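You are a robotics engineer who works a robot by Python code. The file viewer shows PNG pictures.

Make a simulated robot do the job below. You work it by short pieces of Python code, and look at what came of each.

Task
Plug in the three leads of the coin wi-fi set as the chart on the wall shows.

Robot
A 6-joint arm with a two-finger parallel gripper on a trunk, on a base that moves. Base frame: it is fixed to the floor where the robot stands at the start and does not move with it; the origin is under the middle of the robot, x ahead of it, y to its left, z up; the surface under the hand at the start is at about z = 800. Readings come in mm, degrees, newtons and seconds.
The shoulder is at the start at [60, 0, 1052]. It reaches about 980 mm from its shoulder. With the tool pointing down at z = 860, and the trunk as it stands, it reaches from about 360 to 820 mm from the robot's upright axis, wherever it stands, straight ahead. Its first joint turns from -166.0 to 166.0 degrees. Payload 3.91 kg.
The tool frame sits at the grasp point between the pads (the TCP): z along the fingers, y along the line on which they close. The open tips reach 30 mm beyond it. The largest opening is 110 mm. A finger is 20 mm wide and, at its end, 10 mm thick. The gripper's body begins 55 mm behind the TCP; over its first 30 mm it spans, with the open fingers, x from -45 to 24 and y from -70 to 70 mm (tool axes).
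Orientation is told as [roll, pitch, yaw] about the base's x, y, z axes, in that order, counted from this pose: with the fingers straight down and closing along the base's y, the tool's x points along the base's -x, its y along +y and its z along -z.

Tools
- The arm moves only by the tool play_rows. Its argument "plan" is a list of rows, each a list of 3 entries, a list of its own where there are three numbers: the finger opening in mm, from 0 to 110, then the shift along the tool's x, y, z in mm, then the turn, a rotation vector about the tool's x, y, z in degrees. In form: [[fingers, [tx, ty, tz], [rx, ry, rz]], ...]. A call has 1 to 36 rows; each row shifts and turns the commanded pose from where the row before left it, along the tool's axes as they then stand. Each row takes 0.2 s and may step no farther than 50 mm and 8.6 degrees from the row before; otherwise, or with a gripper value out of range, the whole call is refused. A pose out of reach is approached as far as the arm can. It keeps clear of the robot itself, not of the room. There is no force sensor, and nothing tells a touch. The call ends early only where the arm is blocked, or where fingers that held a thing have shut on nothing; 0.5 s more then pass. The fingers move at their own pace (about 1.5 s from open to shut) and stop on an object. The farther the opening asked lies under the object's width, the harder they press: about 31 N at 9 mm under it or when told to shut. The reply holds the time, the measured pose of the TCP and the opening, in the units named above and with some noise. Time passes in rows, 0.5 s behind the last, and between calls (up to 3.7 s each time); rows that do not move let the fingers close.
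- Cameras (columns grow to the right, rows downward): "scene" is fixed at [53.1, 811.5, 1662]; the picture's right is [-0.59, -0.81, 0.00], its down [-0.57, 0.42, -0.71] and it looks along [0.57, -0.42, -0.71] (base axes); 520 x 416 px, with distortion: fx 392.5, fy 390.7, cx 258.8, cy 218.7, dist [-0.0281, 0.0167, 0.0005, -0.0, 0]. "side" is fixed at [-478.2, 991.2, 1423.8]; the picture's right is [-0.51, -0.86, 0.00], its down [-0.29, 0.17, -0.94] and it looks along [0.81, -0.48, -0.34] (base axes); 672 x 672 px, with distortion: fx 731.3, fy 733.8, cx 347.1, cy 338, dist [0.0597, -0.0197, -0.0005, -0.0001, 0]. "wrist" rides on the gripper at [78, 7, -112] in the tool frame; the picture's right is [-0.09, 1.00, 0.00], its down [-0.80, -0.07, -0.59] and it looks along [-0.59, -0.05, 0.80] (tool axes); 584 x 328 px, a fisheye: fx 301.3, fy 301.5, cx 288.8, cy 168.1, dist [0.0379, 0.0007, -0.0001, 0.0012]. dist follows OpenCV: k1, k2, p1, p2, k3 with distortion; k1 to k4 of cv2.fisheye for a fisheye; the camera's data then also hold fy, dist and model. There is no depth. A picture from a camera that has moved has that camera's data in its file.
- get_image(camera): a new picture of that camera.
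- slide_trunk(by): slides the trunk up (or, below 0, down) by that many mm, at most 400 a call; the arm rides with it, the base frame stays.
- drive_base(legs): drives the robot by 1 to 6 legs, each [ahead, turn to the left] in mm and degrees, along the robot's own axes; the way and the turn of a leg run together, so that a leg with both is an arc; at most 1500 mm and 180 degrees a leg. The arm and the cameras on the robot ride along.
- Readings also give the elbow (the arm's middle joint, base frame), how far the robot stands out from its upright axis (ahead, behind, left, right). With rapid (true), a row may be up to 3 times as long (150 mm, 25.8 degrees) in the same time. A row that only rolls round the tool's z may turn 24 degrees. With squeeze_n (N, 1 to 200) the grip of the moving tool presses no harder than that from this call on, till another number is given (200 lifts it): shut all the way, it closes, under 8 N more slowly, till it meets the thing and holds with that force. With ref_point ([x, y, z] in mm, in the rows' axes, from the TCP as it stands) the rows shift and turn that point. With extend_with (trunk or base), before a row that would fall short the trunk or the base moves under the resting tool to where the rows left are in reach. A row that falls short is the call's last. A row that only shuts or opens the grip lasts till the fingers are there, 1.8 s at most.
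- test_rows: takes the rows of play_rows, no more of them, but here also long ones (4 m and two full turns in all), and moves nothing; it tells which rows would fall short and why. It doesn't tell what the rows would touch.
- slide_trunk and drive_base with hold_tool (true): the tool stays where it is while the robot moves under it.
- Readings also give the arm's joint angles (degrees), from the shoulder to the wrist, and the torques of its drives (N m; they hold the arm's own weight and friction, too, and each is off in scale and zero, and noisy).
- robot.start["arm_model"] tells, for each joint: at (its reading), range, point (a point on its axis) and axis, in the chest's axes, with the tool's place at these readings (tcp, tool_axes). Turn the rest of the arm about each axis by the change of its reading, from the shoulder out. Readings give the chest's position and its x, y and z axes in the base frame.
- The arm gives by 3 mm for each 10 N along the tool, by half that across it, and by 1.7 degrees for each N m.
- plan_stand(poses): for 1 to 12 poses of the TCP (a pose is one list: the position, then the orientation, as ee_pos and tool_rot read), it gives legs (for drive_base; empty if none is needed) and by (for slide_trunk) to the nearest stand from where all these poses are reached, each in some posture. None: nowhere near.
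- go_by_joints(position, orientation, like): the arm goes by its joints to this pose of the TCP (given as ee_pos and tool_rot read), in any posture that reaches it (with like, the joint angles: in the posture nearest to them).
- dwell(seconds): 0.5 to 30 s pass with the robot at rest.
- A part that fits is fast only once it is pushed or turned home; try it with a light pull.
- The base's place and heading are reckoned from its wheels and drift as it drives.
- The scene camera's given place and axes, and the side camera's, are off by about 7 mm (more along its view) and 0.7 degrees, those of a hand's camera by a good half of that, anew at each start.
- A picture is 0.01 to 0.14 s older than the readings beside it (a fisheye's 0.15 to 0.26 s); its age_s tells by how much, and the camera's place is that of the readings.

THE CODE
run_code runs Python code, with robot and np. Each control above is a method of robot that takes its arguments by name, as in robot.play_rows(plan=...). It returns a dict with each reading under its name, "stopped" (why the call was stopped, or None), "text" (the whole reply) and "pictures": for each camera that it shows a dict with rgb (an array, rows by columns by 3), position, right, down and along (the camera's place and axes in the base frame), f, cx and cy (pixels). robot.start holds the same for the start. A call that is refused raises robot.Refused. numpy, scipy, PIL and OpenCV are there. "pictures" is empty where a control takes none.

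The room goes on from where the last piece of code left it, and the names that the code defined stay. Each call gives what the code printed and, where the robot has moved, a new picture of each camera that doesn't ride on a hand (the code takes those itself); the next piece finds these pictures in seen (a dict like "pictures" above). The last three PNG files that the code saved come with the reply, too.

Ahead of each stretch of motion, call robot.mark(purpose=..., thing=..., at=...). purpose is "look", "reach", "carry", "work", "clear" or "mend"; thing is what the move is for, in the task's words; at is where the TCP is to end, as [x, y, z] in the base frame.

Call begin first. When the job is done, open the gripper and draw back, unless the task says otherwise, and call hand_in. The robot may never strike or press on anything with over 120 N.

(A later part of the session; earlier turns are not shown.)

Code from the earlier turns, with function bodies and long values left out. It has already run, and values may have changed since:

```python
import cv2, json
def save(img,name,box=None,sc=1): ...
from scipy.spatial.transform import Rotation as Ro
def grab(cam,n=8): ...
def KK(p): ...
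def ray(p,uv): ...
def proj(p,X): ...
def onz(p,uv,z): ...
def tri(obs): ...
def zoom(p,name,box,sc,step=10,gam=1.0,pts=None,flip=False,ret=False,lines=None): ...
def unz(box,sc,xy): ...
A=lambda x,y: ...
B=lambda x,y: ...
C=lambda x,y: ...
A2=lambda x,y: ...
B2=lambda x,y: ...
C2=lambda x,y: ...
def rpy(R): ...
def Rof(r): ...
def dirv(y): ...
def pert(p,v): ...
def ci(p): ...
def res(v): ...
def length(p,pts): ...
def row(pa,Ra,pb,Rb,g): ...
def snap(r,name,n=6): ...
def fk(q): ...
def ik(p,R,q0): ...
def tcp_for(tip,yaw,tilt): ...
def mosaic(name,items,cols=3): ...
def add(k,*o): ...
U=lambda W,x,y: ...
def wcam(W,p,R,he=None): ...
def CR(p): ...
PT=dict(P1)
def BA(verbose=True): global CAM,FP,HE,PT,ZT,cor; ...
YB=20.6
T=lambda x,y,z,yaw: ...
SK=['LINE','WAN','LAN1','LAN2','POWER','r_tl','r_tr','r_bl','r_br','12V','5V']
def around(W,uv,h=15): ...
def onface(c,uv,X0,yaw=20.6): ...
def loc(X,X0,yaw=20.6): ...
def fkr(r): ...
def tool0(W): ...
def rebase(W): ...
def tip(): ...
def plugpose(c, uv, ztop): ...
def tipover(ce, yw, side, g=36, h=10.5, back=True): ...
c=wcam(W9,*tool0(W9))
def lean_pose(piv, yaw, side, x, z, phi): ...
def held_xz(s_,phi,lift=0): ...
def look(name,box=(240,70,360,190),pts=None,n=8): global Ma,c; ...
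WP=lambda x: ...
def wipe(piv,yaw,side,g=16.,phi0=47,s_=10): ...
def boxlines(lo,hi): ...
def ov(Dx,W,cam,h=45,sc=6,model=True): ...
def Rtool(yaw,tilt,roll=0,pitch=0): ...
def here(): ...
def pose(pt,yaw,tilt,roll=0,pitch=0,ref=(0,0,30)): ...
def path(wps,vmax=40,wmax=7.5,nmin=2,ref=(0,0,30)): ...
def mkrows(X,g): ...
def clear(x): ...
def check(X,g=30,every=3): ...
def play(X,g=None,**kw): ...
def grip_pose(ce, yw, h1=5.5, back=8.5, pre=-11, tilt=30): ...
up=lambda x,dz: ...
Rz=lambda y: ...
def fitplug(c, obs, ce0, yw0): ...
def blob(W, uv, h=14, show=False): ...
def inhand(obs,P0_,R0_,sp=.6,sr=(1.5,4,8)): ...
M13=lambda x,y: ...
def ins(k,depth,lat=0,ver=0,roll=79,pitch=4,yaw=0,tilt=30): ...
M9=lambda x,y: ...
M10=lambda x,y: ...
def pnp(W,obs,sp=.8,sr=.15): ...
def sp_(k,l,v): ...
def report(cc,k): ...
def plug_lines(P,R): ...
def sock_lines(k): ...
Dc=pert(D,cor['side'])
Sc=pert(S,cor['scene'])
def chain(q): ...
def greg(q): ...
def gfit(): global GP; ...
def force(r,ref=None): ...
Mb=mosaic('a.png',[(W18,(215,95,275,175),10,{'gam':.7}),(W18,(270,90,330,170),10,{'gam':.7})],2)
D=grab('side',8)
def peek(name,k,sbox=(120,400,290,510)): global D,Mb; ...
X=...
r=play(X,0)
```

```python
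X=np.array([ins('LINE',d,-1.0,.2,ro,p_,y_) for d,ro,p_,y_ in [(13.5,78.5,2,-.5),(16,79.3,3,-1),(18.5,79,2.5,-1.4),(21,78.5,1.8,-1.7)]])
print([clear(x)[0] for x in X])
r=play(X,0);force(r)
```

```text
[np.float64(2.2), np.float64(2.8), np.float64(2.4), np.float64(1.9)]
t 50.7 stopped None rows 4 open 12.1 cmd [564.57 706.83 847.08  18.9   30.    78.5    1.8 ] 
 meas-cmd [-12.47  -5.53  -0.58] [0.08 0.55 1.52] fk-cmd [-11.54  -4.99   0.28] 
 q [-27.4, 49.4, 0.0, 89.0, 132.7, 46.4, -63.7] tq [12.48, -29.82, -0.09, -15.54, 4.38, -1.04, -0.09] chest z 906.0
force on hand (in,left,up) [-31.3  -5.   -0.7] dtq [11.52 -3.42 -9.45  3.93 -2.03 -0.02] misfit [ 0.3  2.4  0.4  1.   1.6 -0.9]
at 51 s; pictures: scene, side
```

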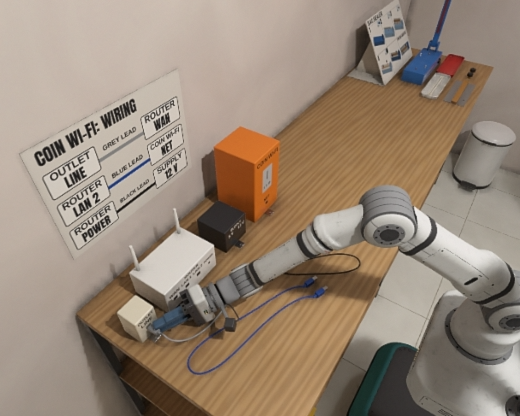

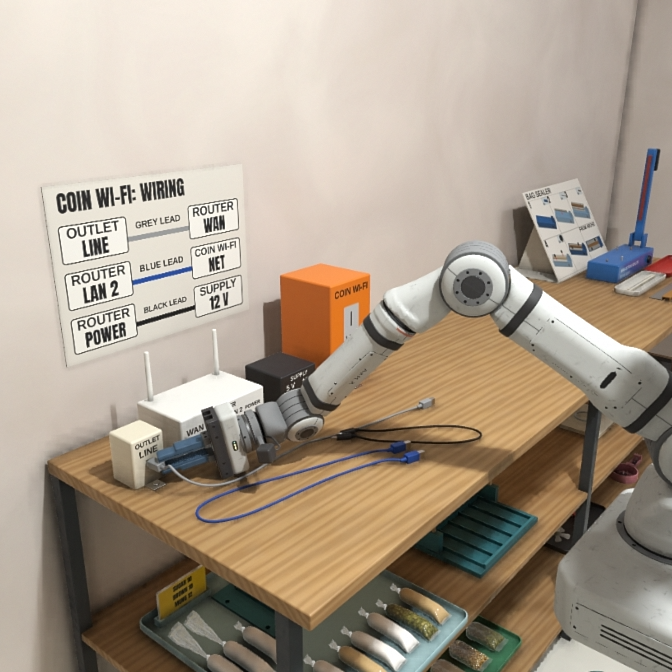

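```python
W21=peek('in5','LINE')
```

```text
tool-cmd [-12.14  -5.28  -0.52]
nose [ 6.88 -0.48 -0.59] cmd [21.  -1.   0.2] ang [79.6  3.2  0.4] low 1.7
at 51 s; pictures: b.png, a.png, c.png
```

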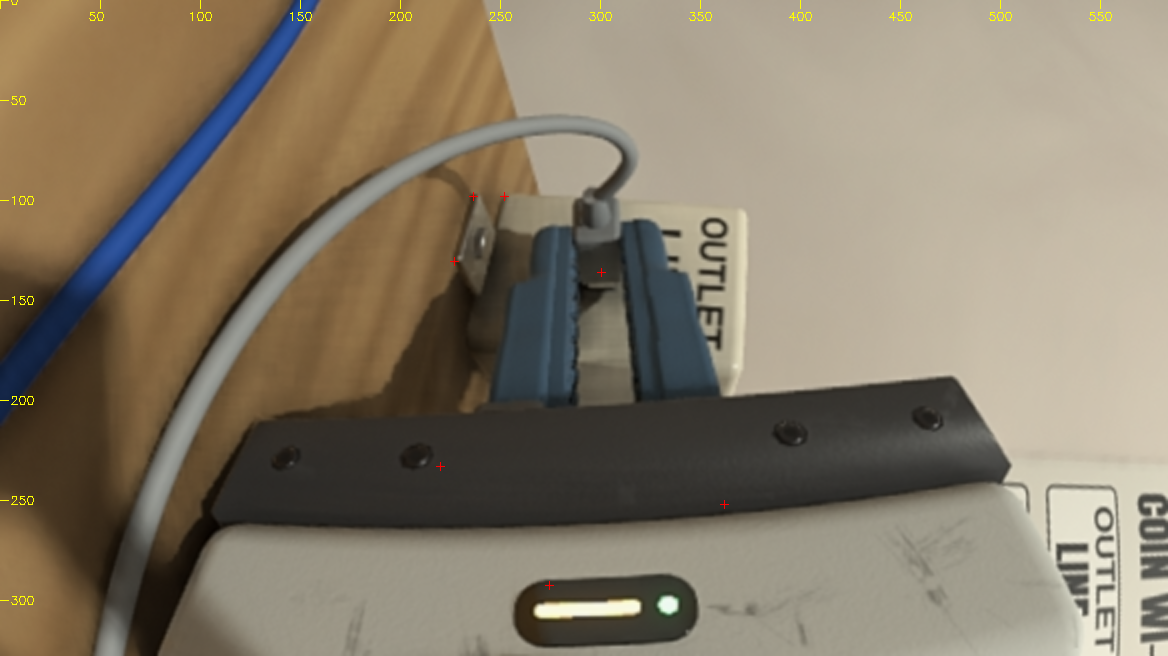

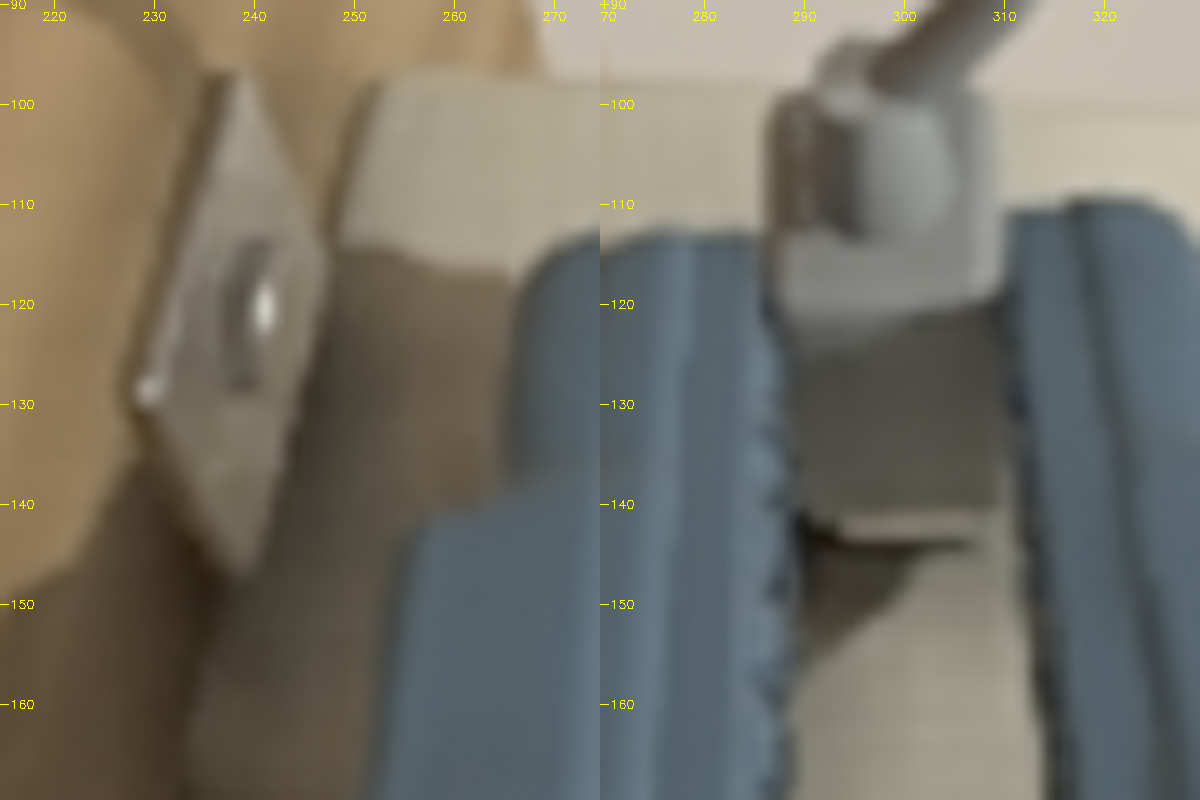

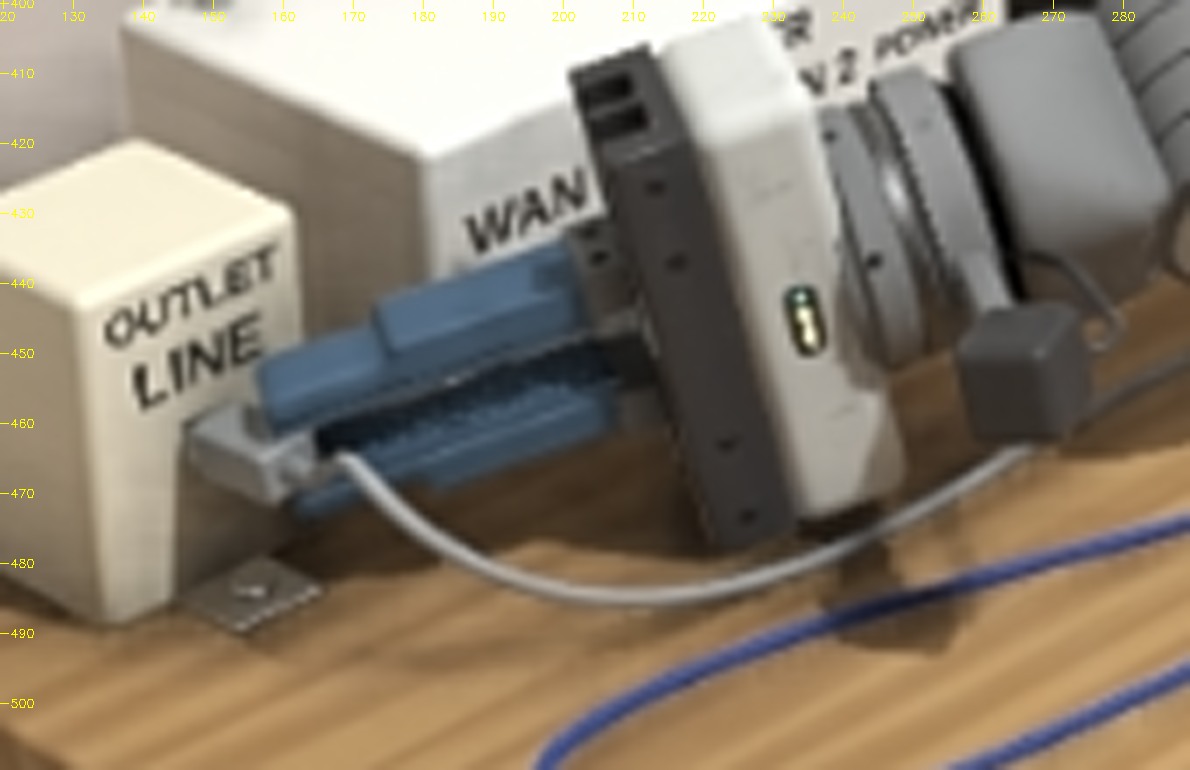

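```python
X=np.array([ins('LINE',d,-.9,.1,78.5,1.8,y_) for d,y_ in [(16,-1.4),(12.5,-1.1)]])
r=play(X,0);force(r)
r=play(np.array([ins('LINE',d,-.9,.1,78.5,1.8,-1.1) for d in (12.5,12.5,13,13.5)]),0,squeeze_n=10);force(r)
```

```text
t 51.4 stopped None rows 2 open 12.1 cmd [557.02 703.63 846.98  19.5   30.    78.5    1.8 ] 
 meas-cmd [-3.52 -2.63 -0.38] [0.45 0.38 0.65] fk-cmd [-3.75 -0.34 -0.95] 
 q [-27.6, 49.3, 0.0, 89.5, 134.2, 46.7, -65.1] tq [5.01, -27.1, -0.63, -8.97, 1.88, 0.1, -0.11] chest z 904.4
force on hand (in,left,up) [-11.6  -2.1   0.6] dtq [ 4.05 -0.74 -2.9   1.44 -0.9  -0.04] misfit [ 0.6  1.4 -0.7 -0.5  0.9  0.7]
t 52.2 stopped None rows 4 open 12.5 cmd [557.95 703.98 846.98  19.5   30.    78.5    1.8 ] 
 meas-cmd [-4.15 -2.68 -0.58] [0.11 0.14 0.53] fk-cmd [-4.49 -0.61 -1.78] 
 q [-27.6, 49.3, 0.0, 89.4, 133.9, 46.3, -65.0] tq [4.75, -27.81, -0.22, -9.86, 1.76, 0.47, -0.1] chest z 904.4
force on hand (in,left,up) [-11.1  -2.3  -0.7] dtq [ 3.79 -1.45 -3.78  1.32 -0.53 -0.03] misfit [-0.3  0.5  0.8  1.1  0.5 -0. ]
at 52 s; pictures: scene, side
```

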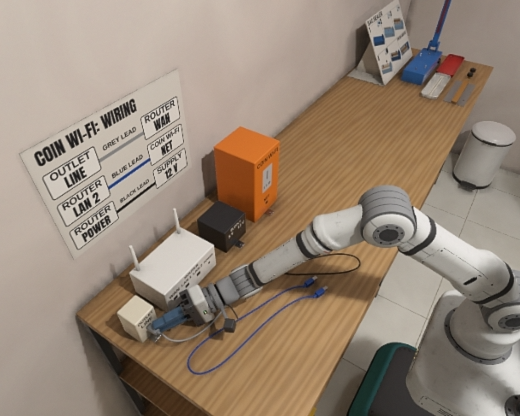

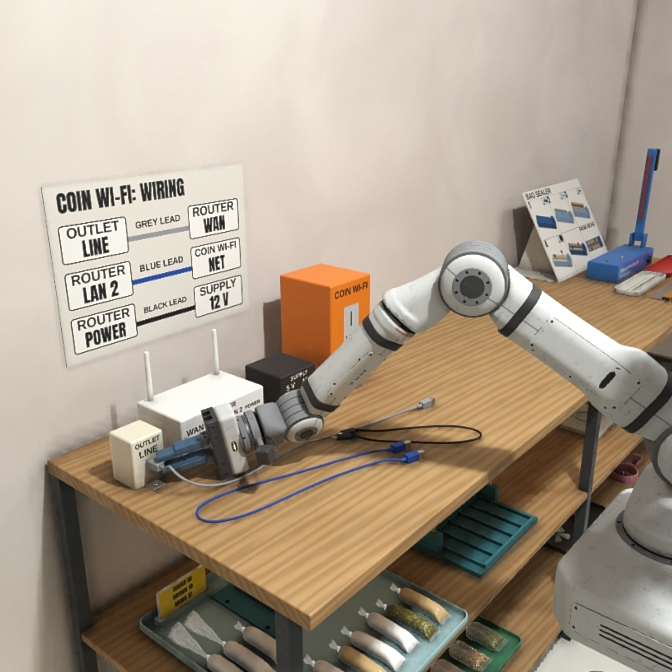

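```python
W22=peek('in6','LINE')
```

```text
tool-cmd [-4.5  -1.28 -1.37]
nose [ 8.54 -0.1  -1.29] cmd [13.5 -0.9  0.1] ang [79.5  2.8 -0.1] low 0.4
at 52 s; pictures: b.png, a.png, c.png
```

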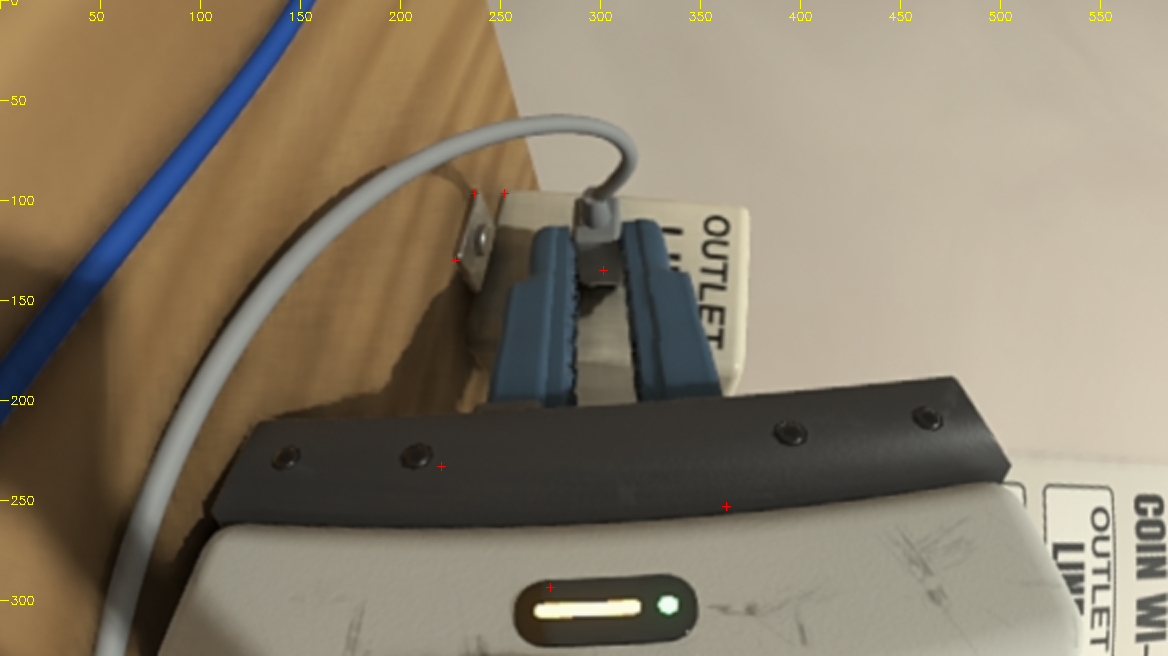

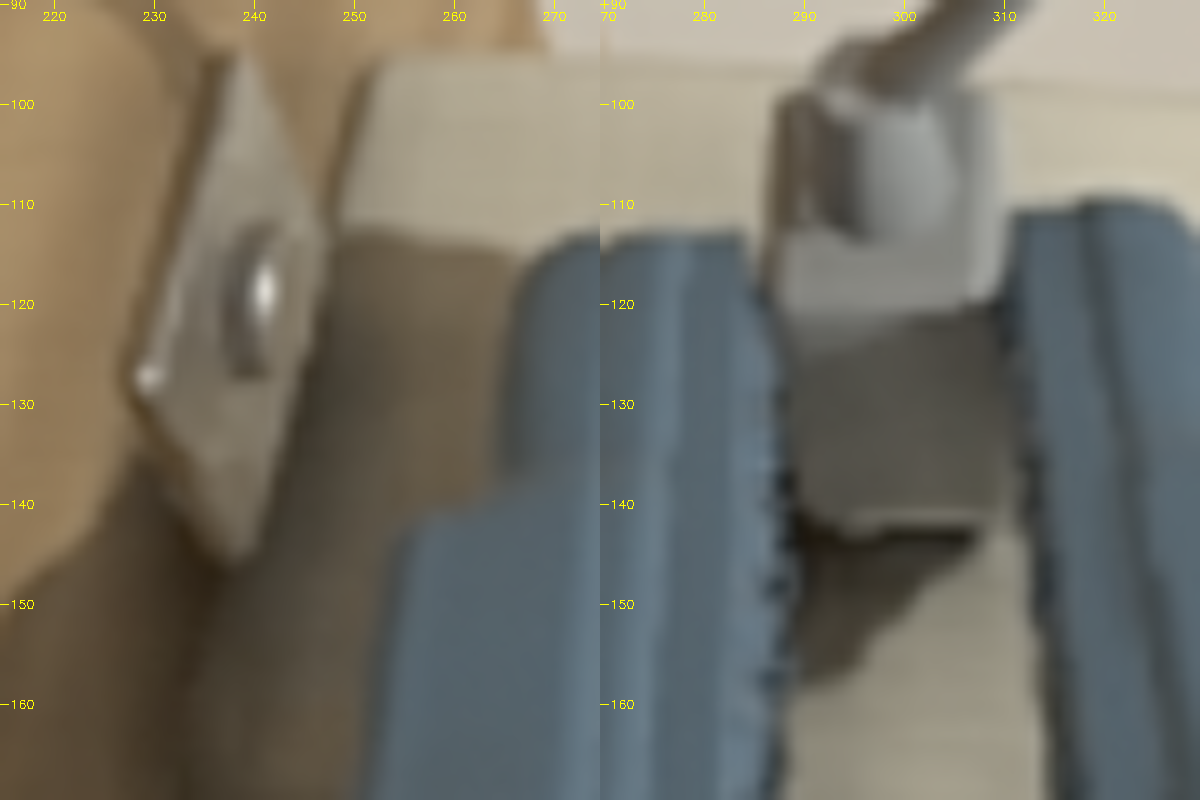

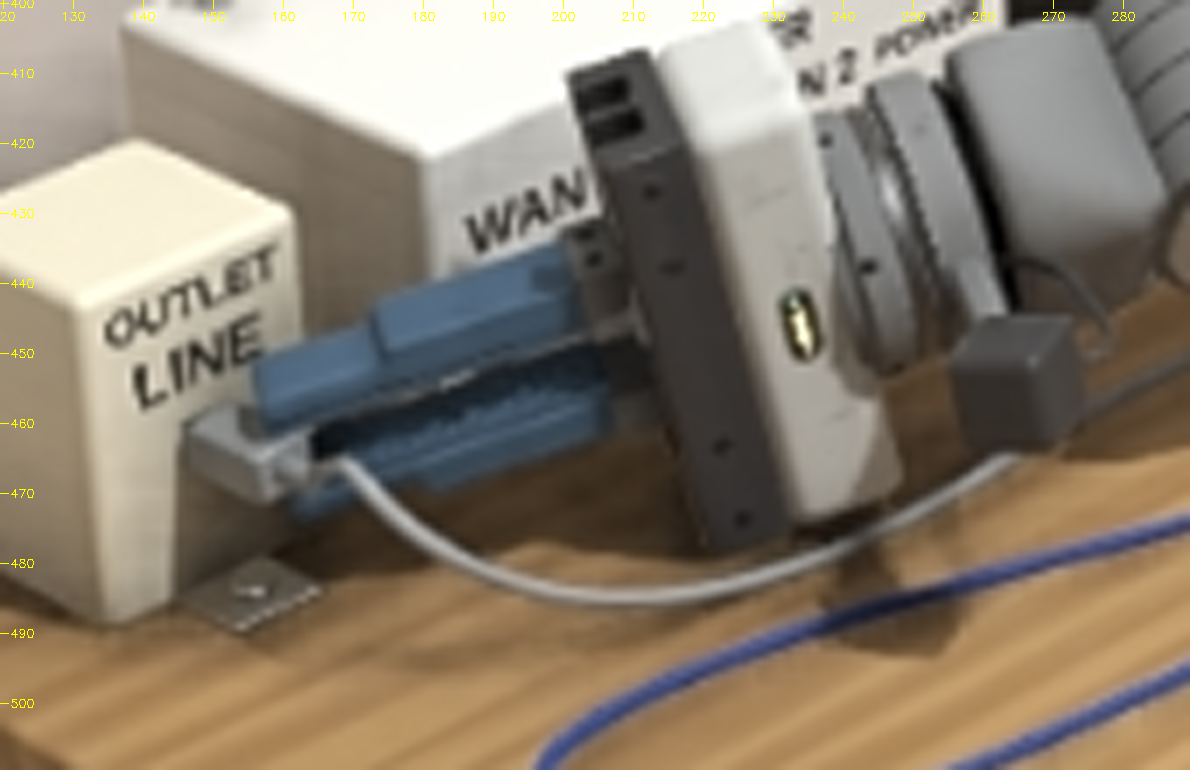

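```python
r=play(np.array([ins('LINE',d,-1.1,.2,78.3,1.6,-1.2) for d in (14.7,16,17.2,18.3,19.3)]),0);force(r)
```

```text
t 53.5 stopped None rows 5 open 12.9 cmd [563.35 705.9  847.04  19.4   30.    78.3    1.6 ] 
 meas-cmd [-5.35 -2.8  -1.24] [-0.02  0.13  0.81] fk-cmd [-4.25 -1.68 -0.78] 
 q [-27.2, 49.7, 0.0, 88.2, 132.6, 45.9, -64.2] tq [8.03, -27.08, -0.57, -10.17, 2.47, -0.28, -0.09] chest z 904.4
force on hand (in,left,up) [-15.3  -0.4   0.2] dtq [ 7.07 -0.58 -4.04  2.01 -1.26 -0.02] misfit [-0.2 -0.4  0.3  0.3 -0.2  0.2]
at 54 s; pictures: scene, side
```

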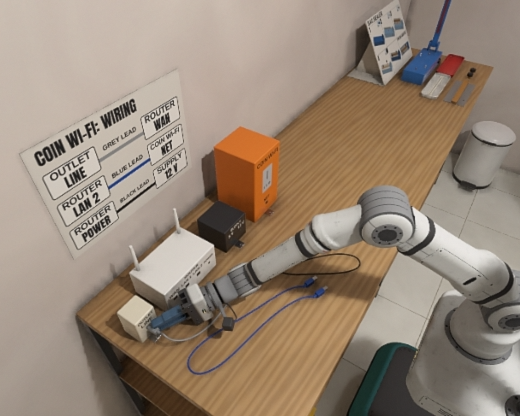

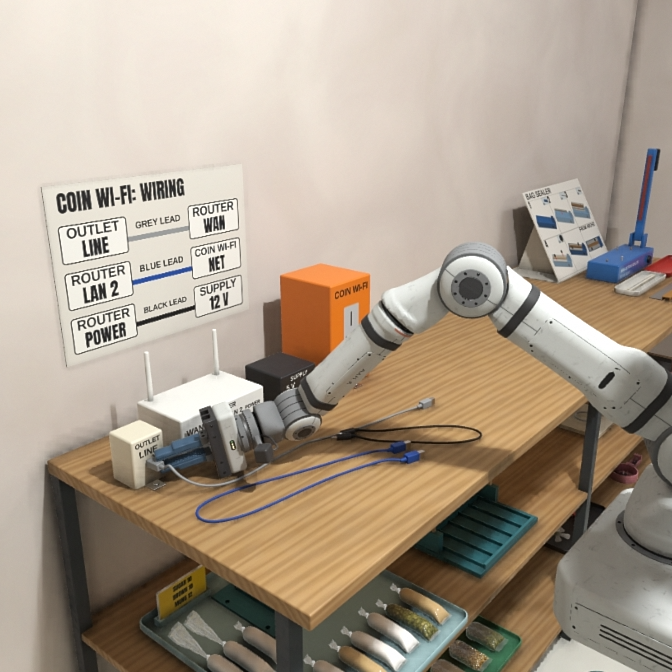

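```python
W23=peek('in7','LINE')
```

```text
tool-cmd [-4.79 -2.69 -1.37]
nose [13.41 -1.31 -1.25] cmd [19.3 -1.1  0.2] ang [79.1  2.6  0.1] low 0.6
at 54 s; pictures: b.png, a.png, c.png
```

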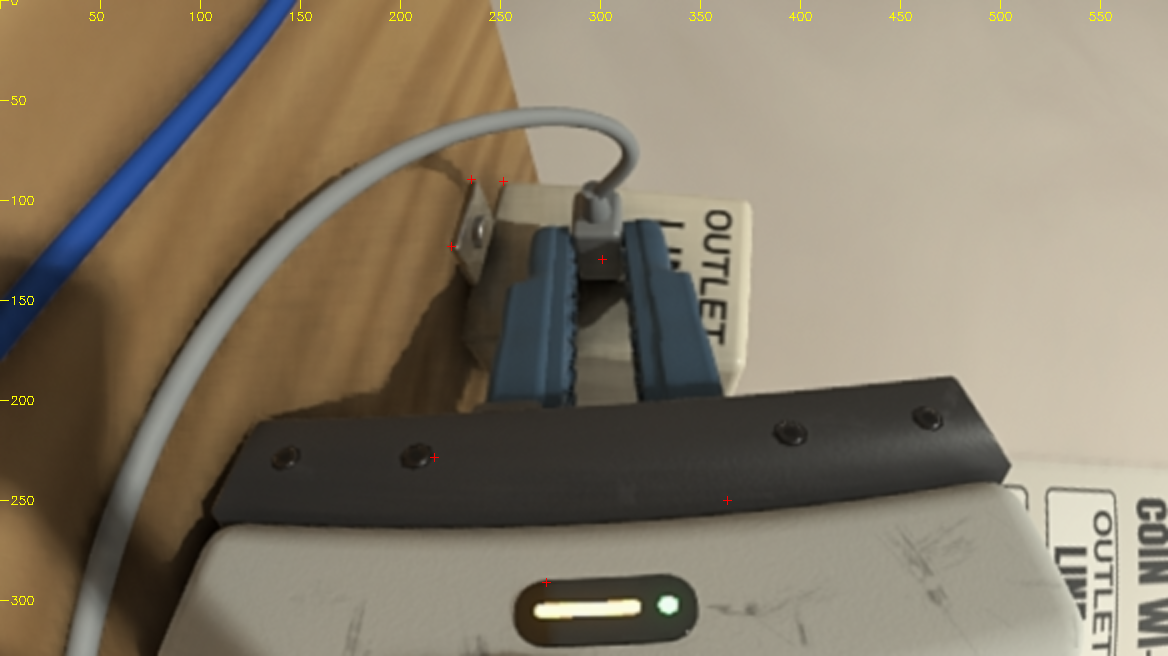

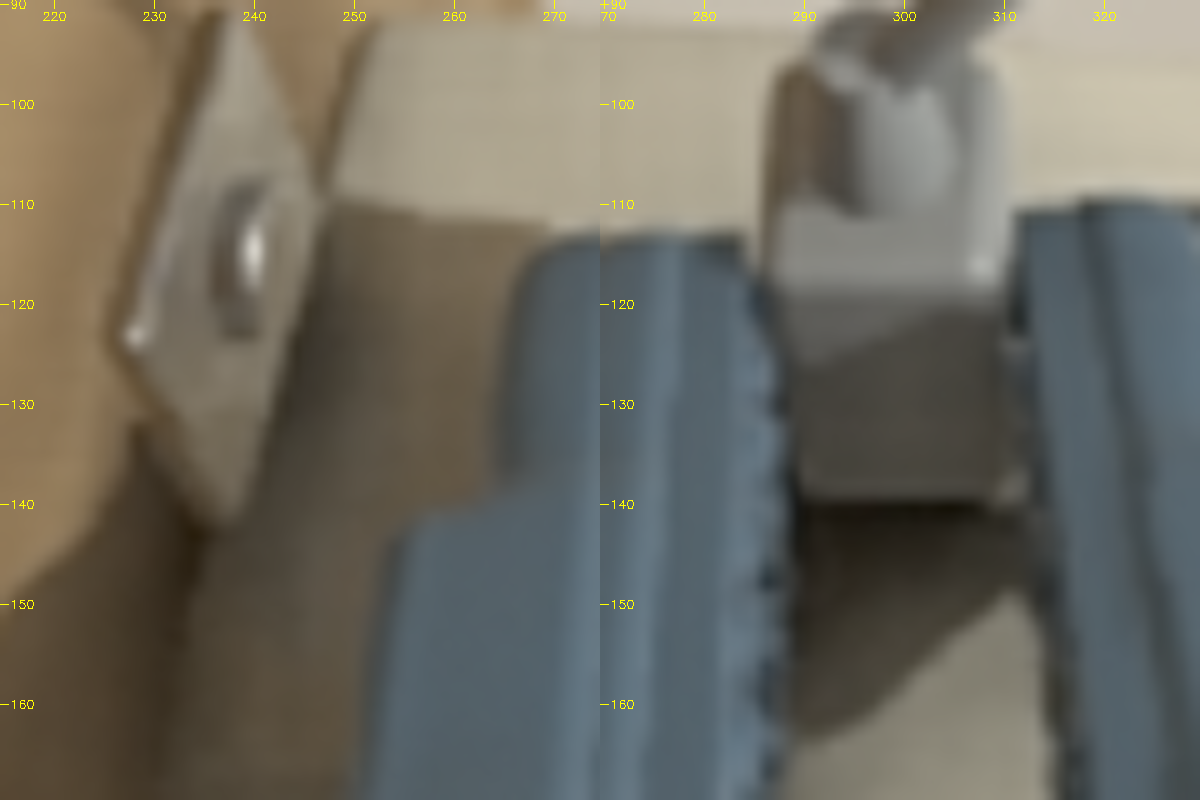

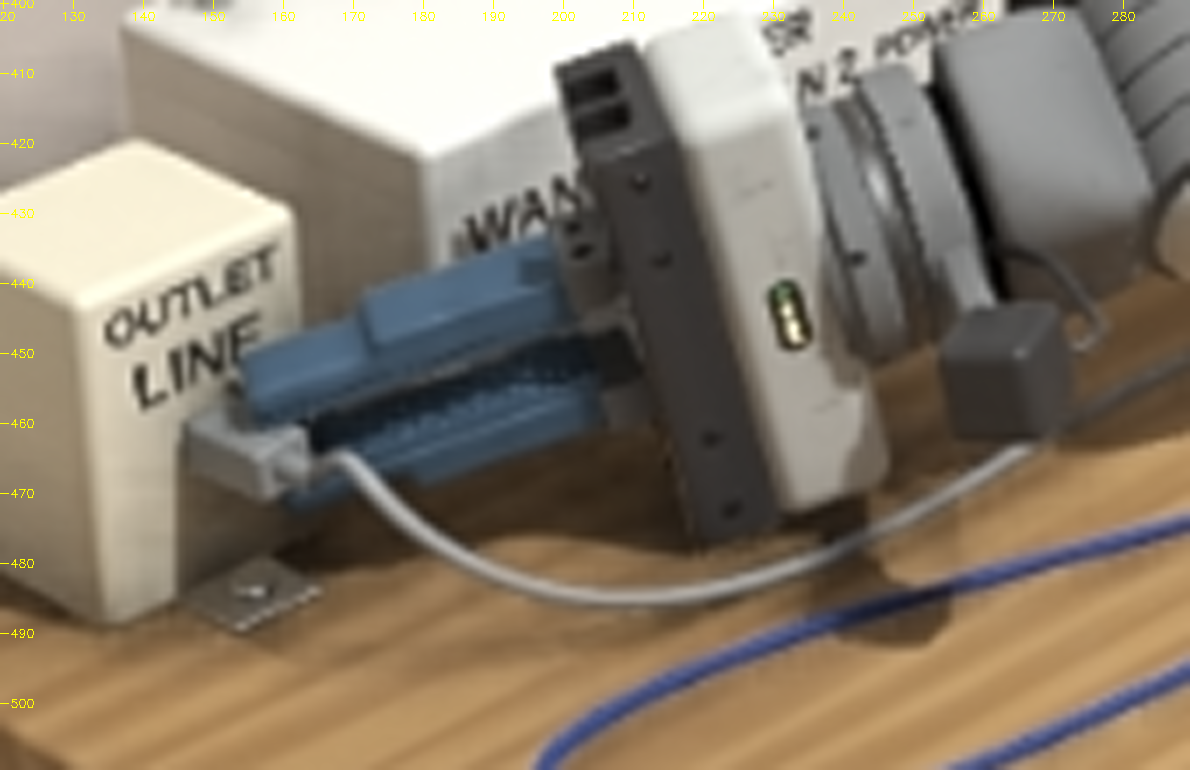

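```python
D23=D;S23=grab('scene',10)
r=play(np.array([ins('LINE',d,-1.3,.2,78.3,1.6,y_) for d,y_ in [(19.3,-1.2),(21.5,-1.5),(23.5,-1.8),(25.5,-2)]]),0,squeeze_n=24);force(r)
```

```text
t 54.5 stopped None rows 4 open 12.4 cmd [568.65 708.29 847.04  18.6   30.    78.3    1.6 ] 
 meas-cmd [-9.35 -4.19 -0.64] [0.11 0.31 1.52] fk-cmd [-9.23 -4.51 -3.5 ] 
 q [-27.2, 50.0, 0.0, 87.7, 132.4, 45.8, -63.6] tq [11.24, -27.71, -0.41, -12.99, 3.59, -0.95, -0.06] chest z 902.4
force on hand (in,left,up) [-25.1  -2.6   0.5] dtq [10.28 -1.13 -6.85  3.13 -1.93  0.01] misfit [-0.3 -0.2  0.6  0.6 -0.1 -0.6]
at 55 s; pictures: scene, side
```

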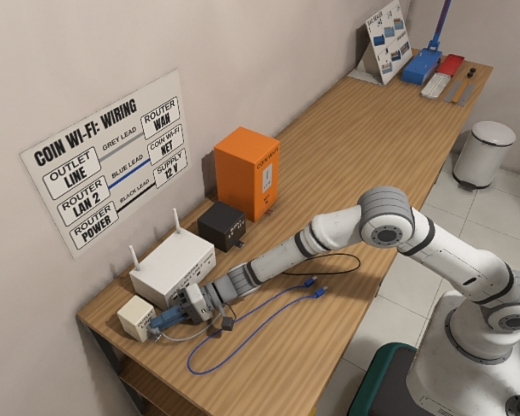

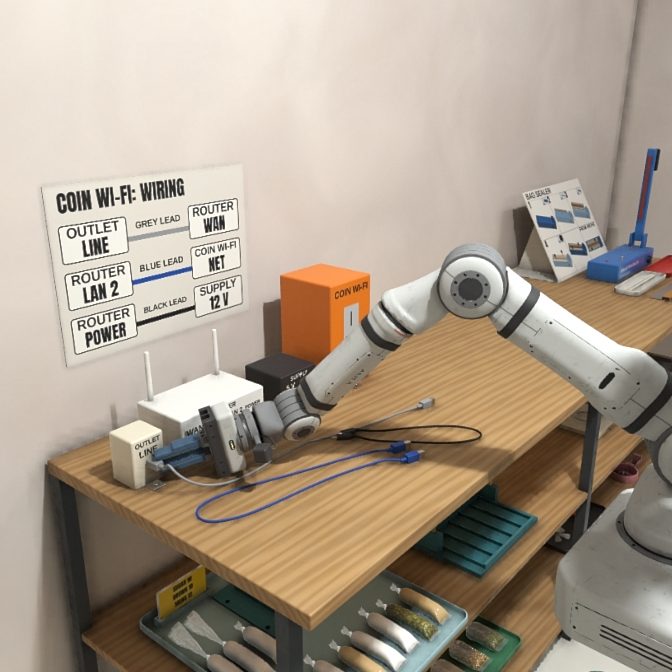

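```python
W24=peek('in8','LINE');D24=D;S24=grab('scene',10)
def home_lines(k,depth=13): return plug_lines(PT[k]+dirv(YB)*(depth-25.5),Rz(YB)@Ro.from_euler('x',90,degrees=True).as_matrix())[:12]
g={'gam':.7}
mosaic('c.png',[(D23,(140,450,172,478),13,g),(D24,(140,450,172,478),13,g),(D24,(140,450,172,478),13,dict(g,lines=[proj(Dc,L) for L in home_lines('LINE')])),(S23,(140,316,172,344),13,g),(S24,(140,316,172,344),13,g),(S24,(140,316,172,344),13,dict(g,lines=[proj(Sc,L) for L in home_lines('LINE')]))],3)
```

```text
tool-cmd [-9.61 -4.66 -1.57]
nose [14.01 -1.11 -1.51] cmd [25.5 -1.3  0.2] ang [79.3  2.8  0. ] low 0.4
at 55 s; pictures: b.png, a.png, c.png
```

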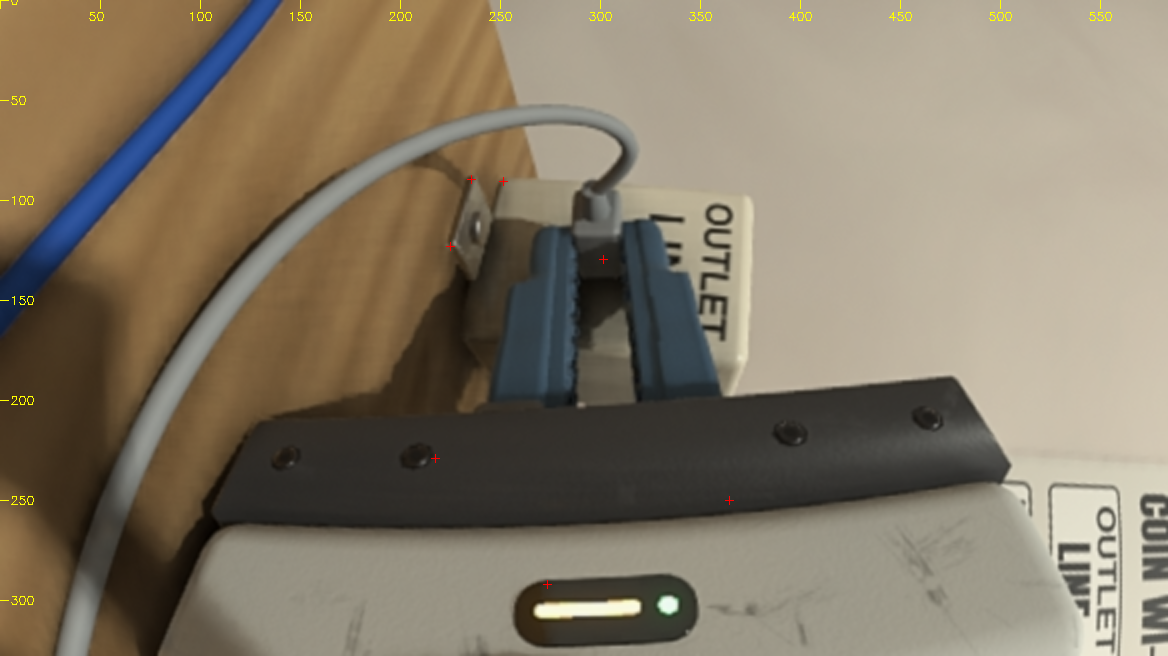

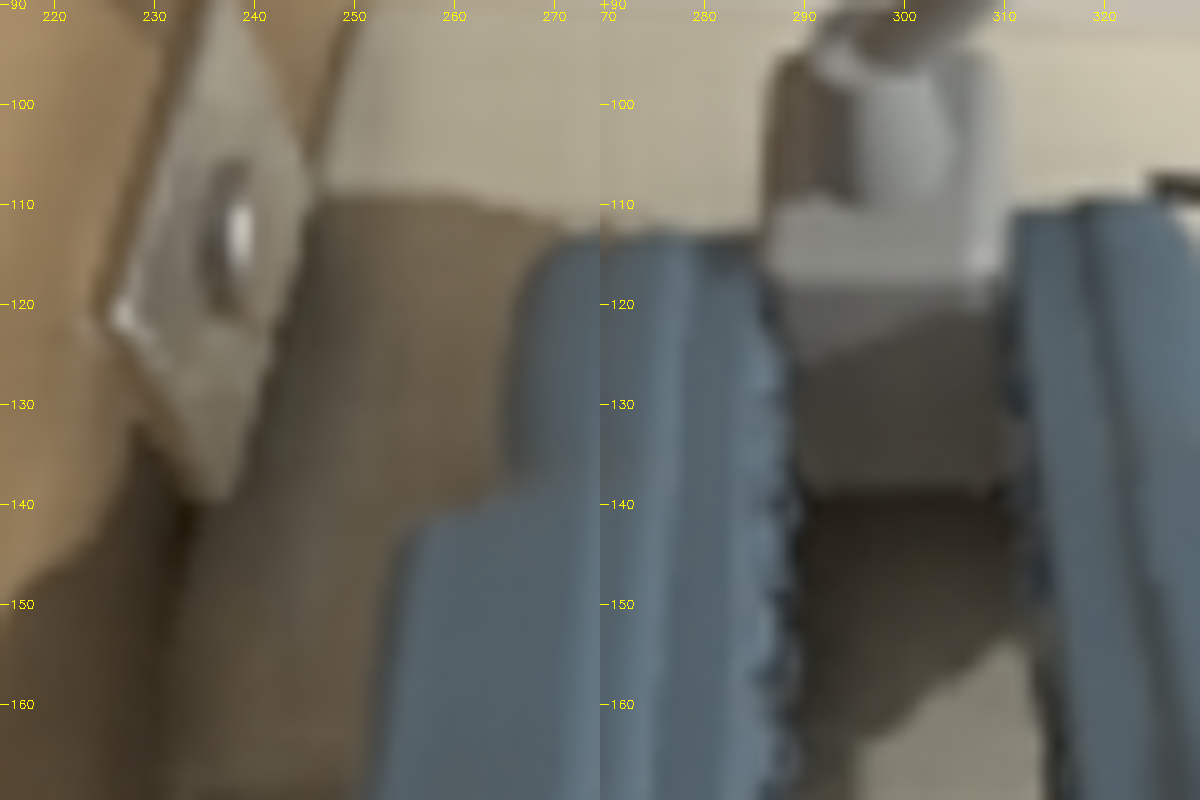

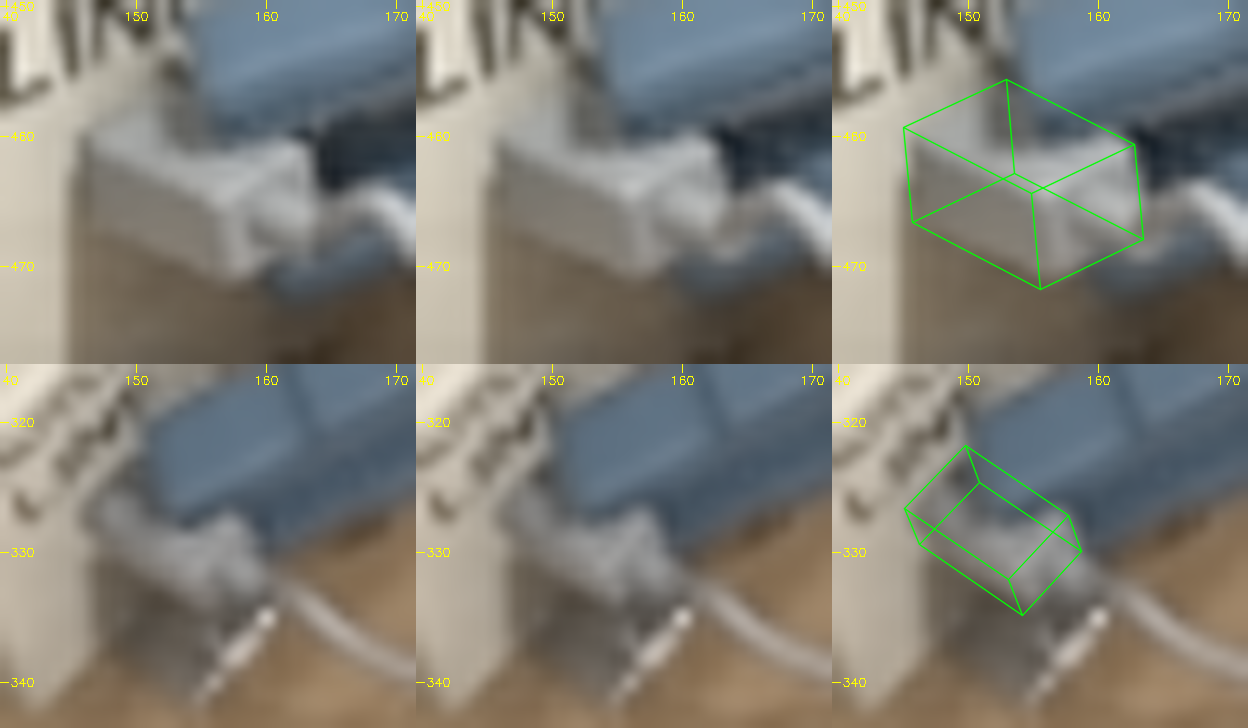

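```python
robot.mark(purpose='work',thing='grey lead, first plug: light pull to check',at=[float(v) for v in ins('LINE',11)[:3].round()])
r=play(np.array([ins('LINE',d,-1.2,.2,78.3,1.6,y_) for d,y_ in [(20,-1.3),(15.5,-.6)]]),0);force(r)
r=play(np.array([ins('LINE',d,-1.1,.2,78.3,1.6,y_) for d,y_ in [(14.5,-.5),(12.5,-.3),(10.5,-.2)]]),0,squeeze_n=5);force(r)
```

```text
t 55.4 stopped None rows 2 open 12.4 cmd [560.27 704.17 847.04  20.    30.    78.3    1.6 ] 
 meas-cmd [-0.97  0.03 -0.64] [-0.02  0.13  0.41] fk-cmd [-0.17  0.35 -0.05] 
 q [-27.2, 49.7, 0.0, 88.1, 132.4, 45.9, -64.0] tq [4.71, -27.84, -0.68, -7.17, 1.28, 0.75, -0.09] chest z 904.6
force on hand (in,left,up) [-2.8  3.5 -1.7] dtq [ 3.75 -1.33 -1.04  0.82 -0.23 -0.02] misfit [ 0.1 -0.4 -0.3 -0.5 -0.3 -0. ]
t 56.5 stopped None rows 3 open 13.1 cmd [555.84 702.31 847.04  20.4   30.    78.3    1.6 ] 
 meas-cmd [ 3.16  1.49 -0.34] [ 0.06  0.02 -0.58] fk-cmd [2.86 1.17 2.04] 
 q [-27.4, 49.4, 0.0, 88.7, 133.6, 45.9, -64.9] tq [-1.8, -26.12, -0.46, -4.07, -0.56, 1.48, -0.09] chest z 905.8
force on hand (in,left,up) [ 7.8  1.3 -0.1] dtq [-2.76  0.31  2.05 -1.01  0.49 -0.02] misfit [-0.2  0.3  0.6  0.8  0.3  0.5]
at 56 s; pictures: scene, side
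```

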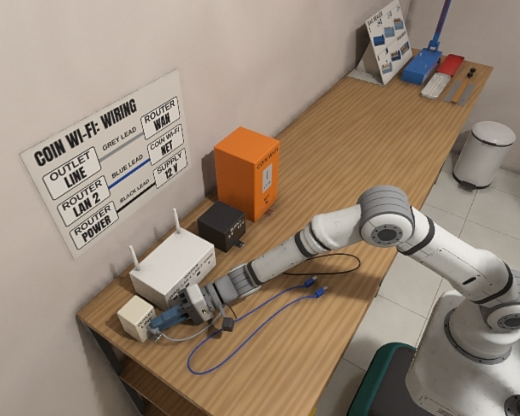

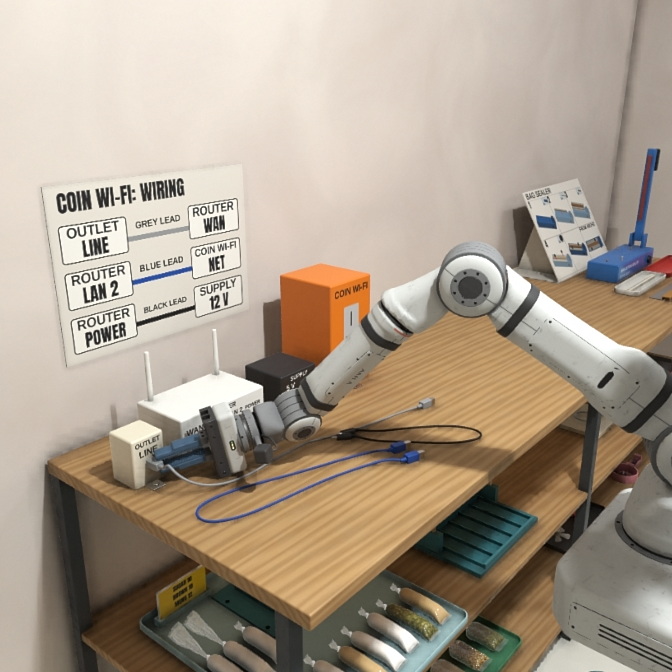

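```python
W25=peek('pull','LINE');D25=D;S25=grab('scene',10)
g={'gam':.7}
mosaic('c.png',[(x,(140,450,172,478),13,g) for x in (D23,D24,D25)]+[(x,(140,316,172,344),13,g) for x in (S23,S24,S25)],3)
def shift(Pa,Pb,box):
    x0,y0,x1,y1=box;a=Pa['img'].mean(2);b=Pb['img'].mean(2);A=a[y0:y1,x0:x1];A=(A-A.mean())/A.std();best=[]
    yy,xx=np.mgrid[y0:y1,x0:x1].astype(np.float32)
    for dx in np.arange(-3,3.01,.1):
        for dy in np.arange(-2.5,2.51,.1):
            B=cv2.remap(b,xx+np.float32(dx),yy+np.float32(dy),cv2.INTER_CUBIC);B=(B-B.mean())/B.std();best.append(((A*B).mean(),dx,dy))
    return np.round(max(best),2)
print(shift(D23,D24,(150,463,161,472)),shift(D24,D25,(150,463,161,472)))
```

```text
tool-cmd [2.7  1.07 0.37]
nose [13.68 -1.42  0.6 ] cmd [10.5 -1.1  0.2] ang [79.2  2.5 -0.3] low 2.2
[ 0.99 -0.8  -0.3 ] [ 1.  -0.1  0.1]
at 56 s; pictures: b.png, a.png, c.png
```

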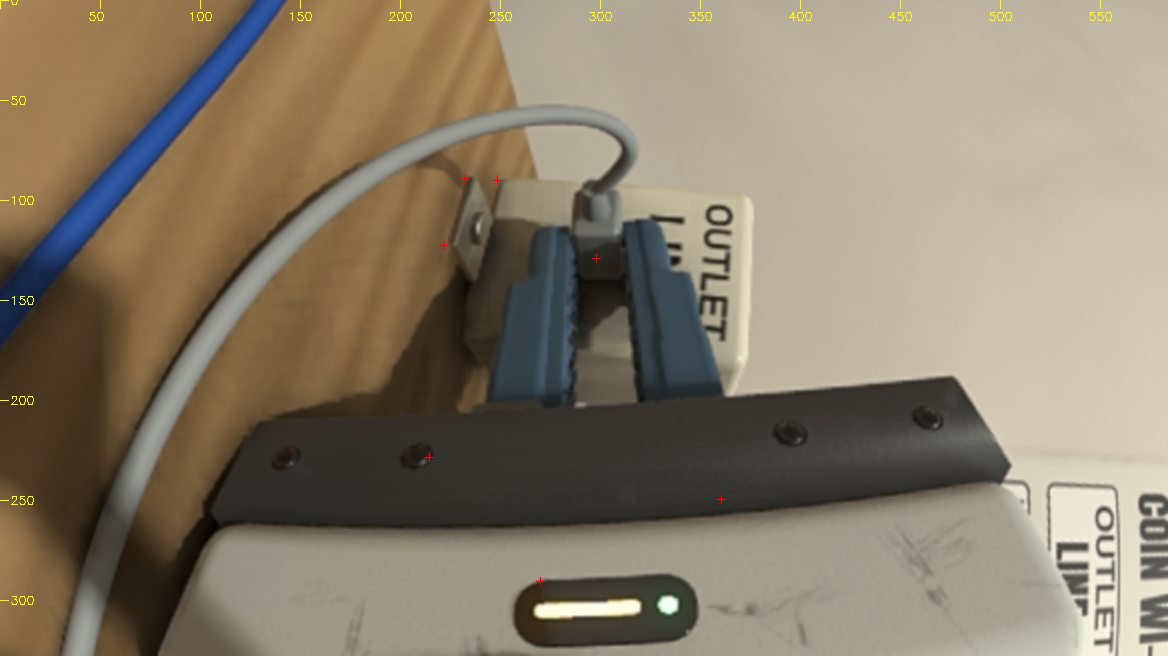

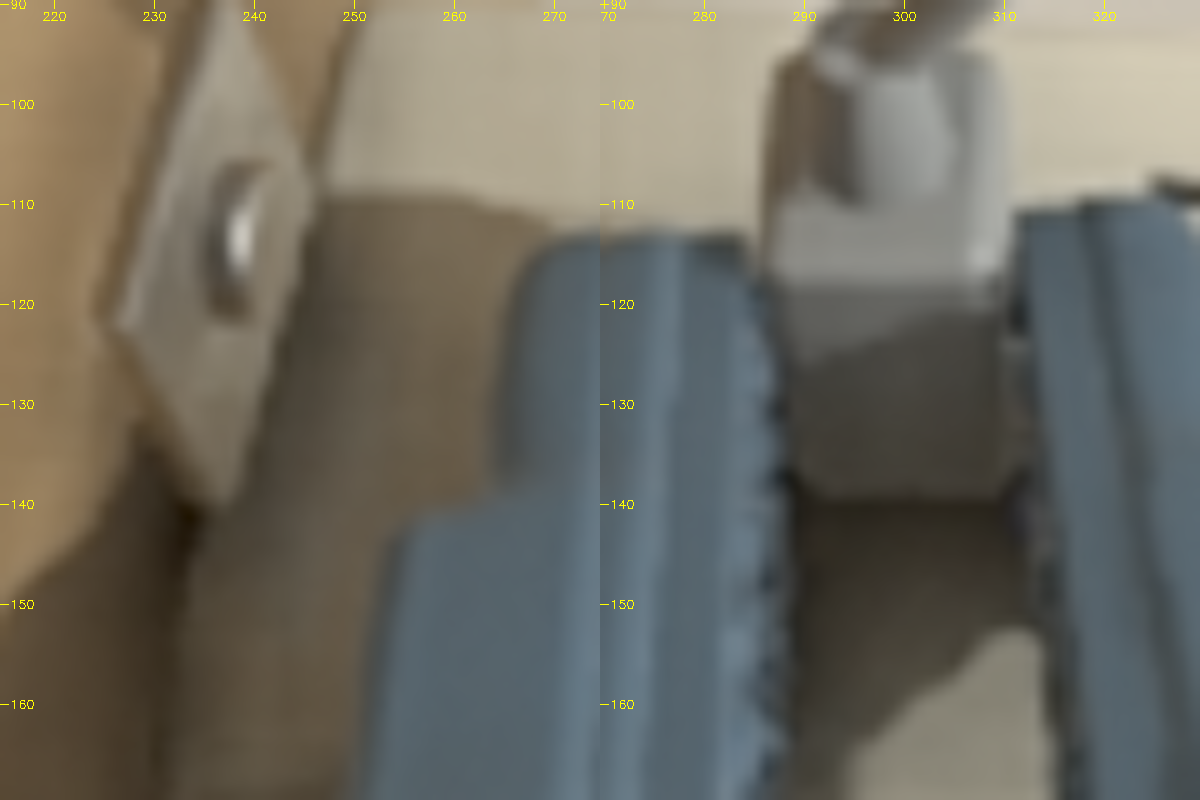

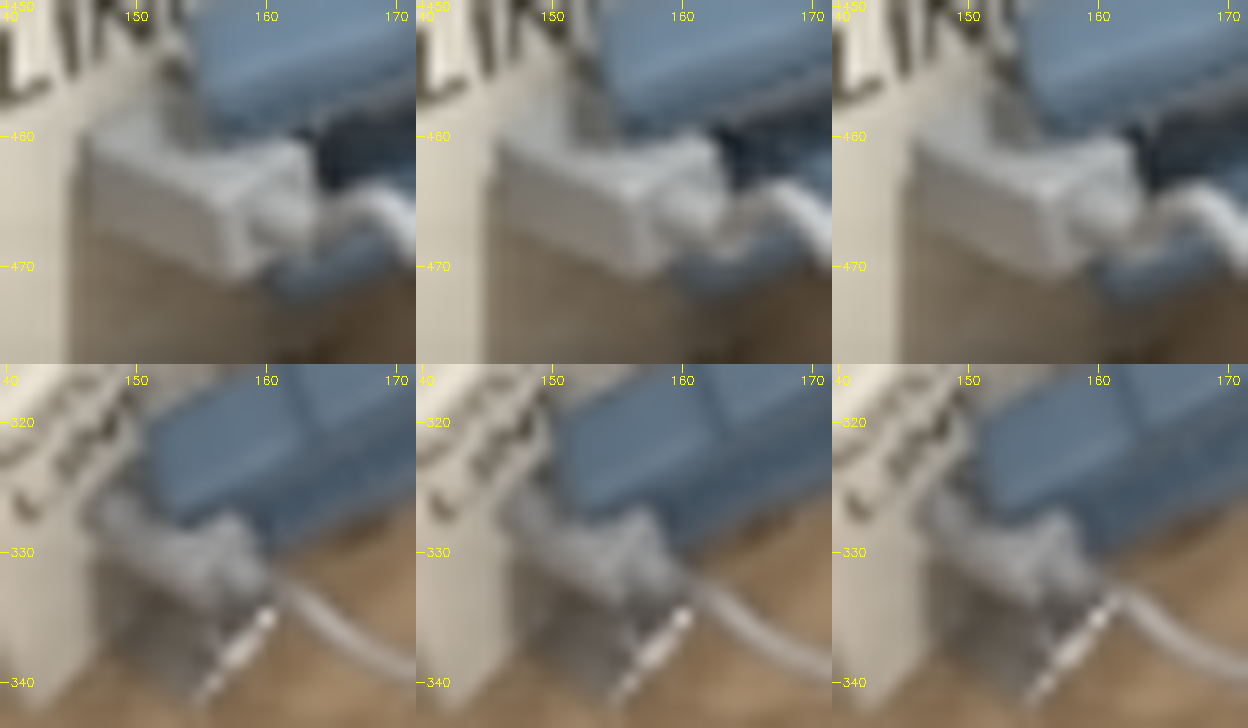

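```python
g={'gam':.8}
D=grab('side',16)
Mb=mosaic('a.png',[(D,(330,385,450,465),10,g)],1)
mosaic('b.png',[(S25,(250,190,370,310),8,g)],1)
```

```text
at 56 s; pictures: a.png, b.png
```

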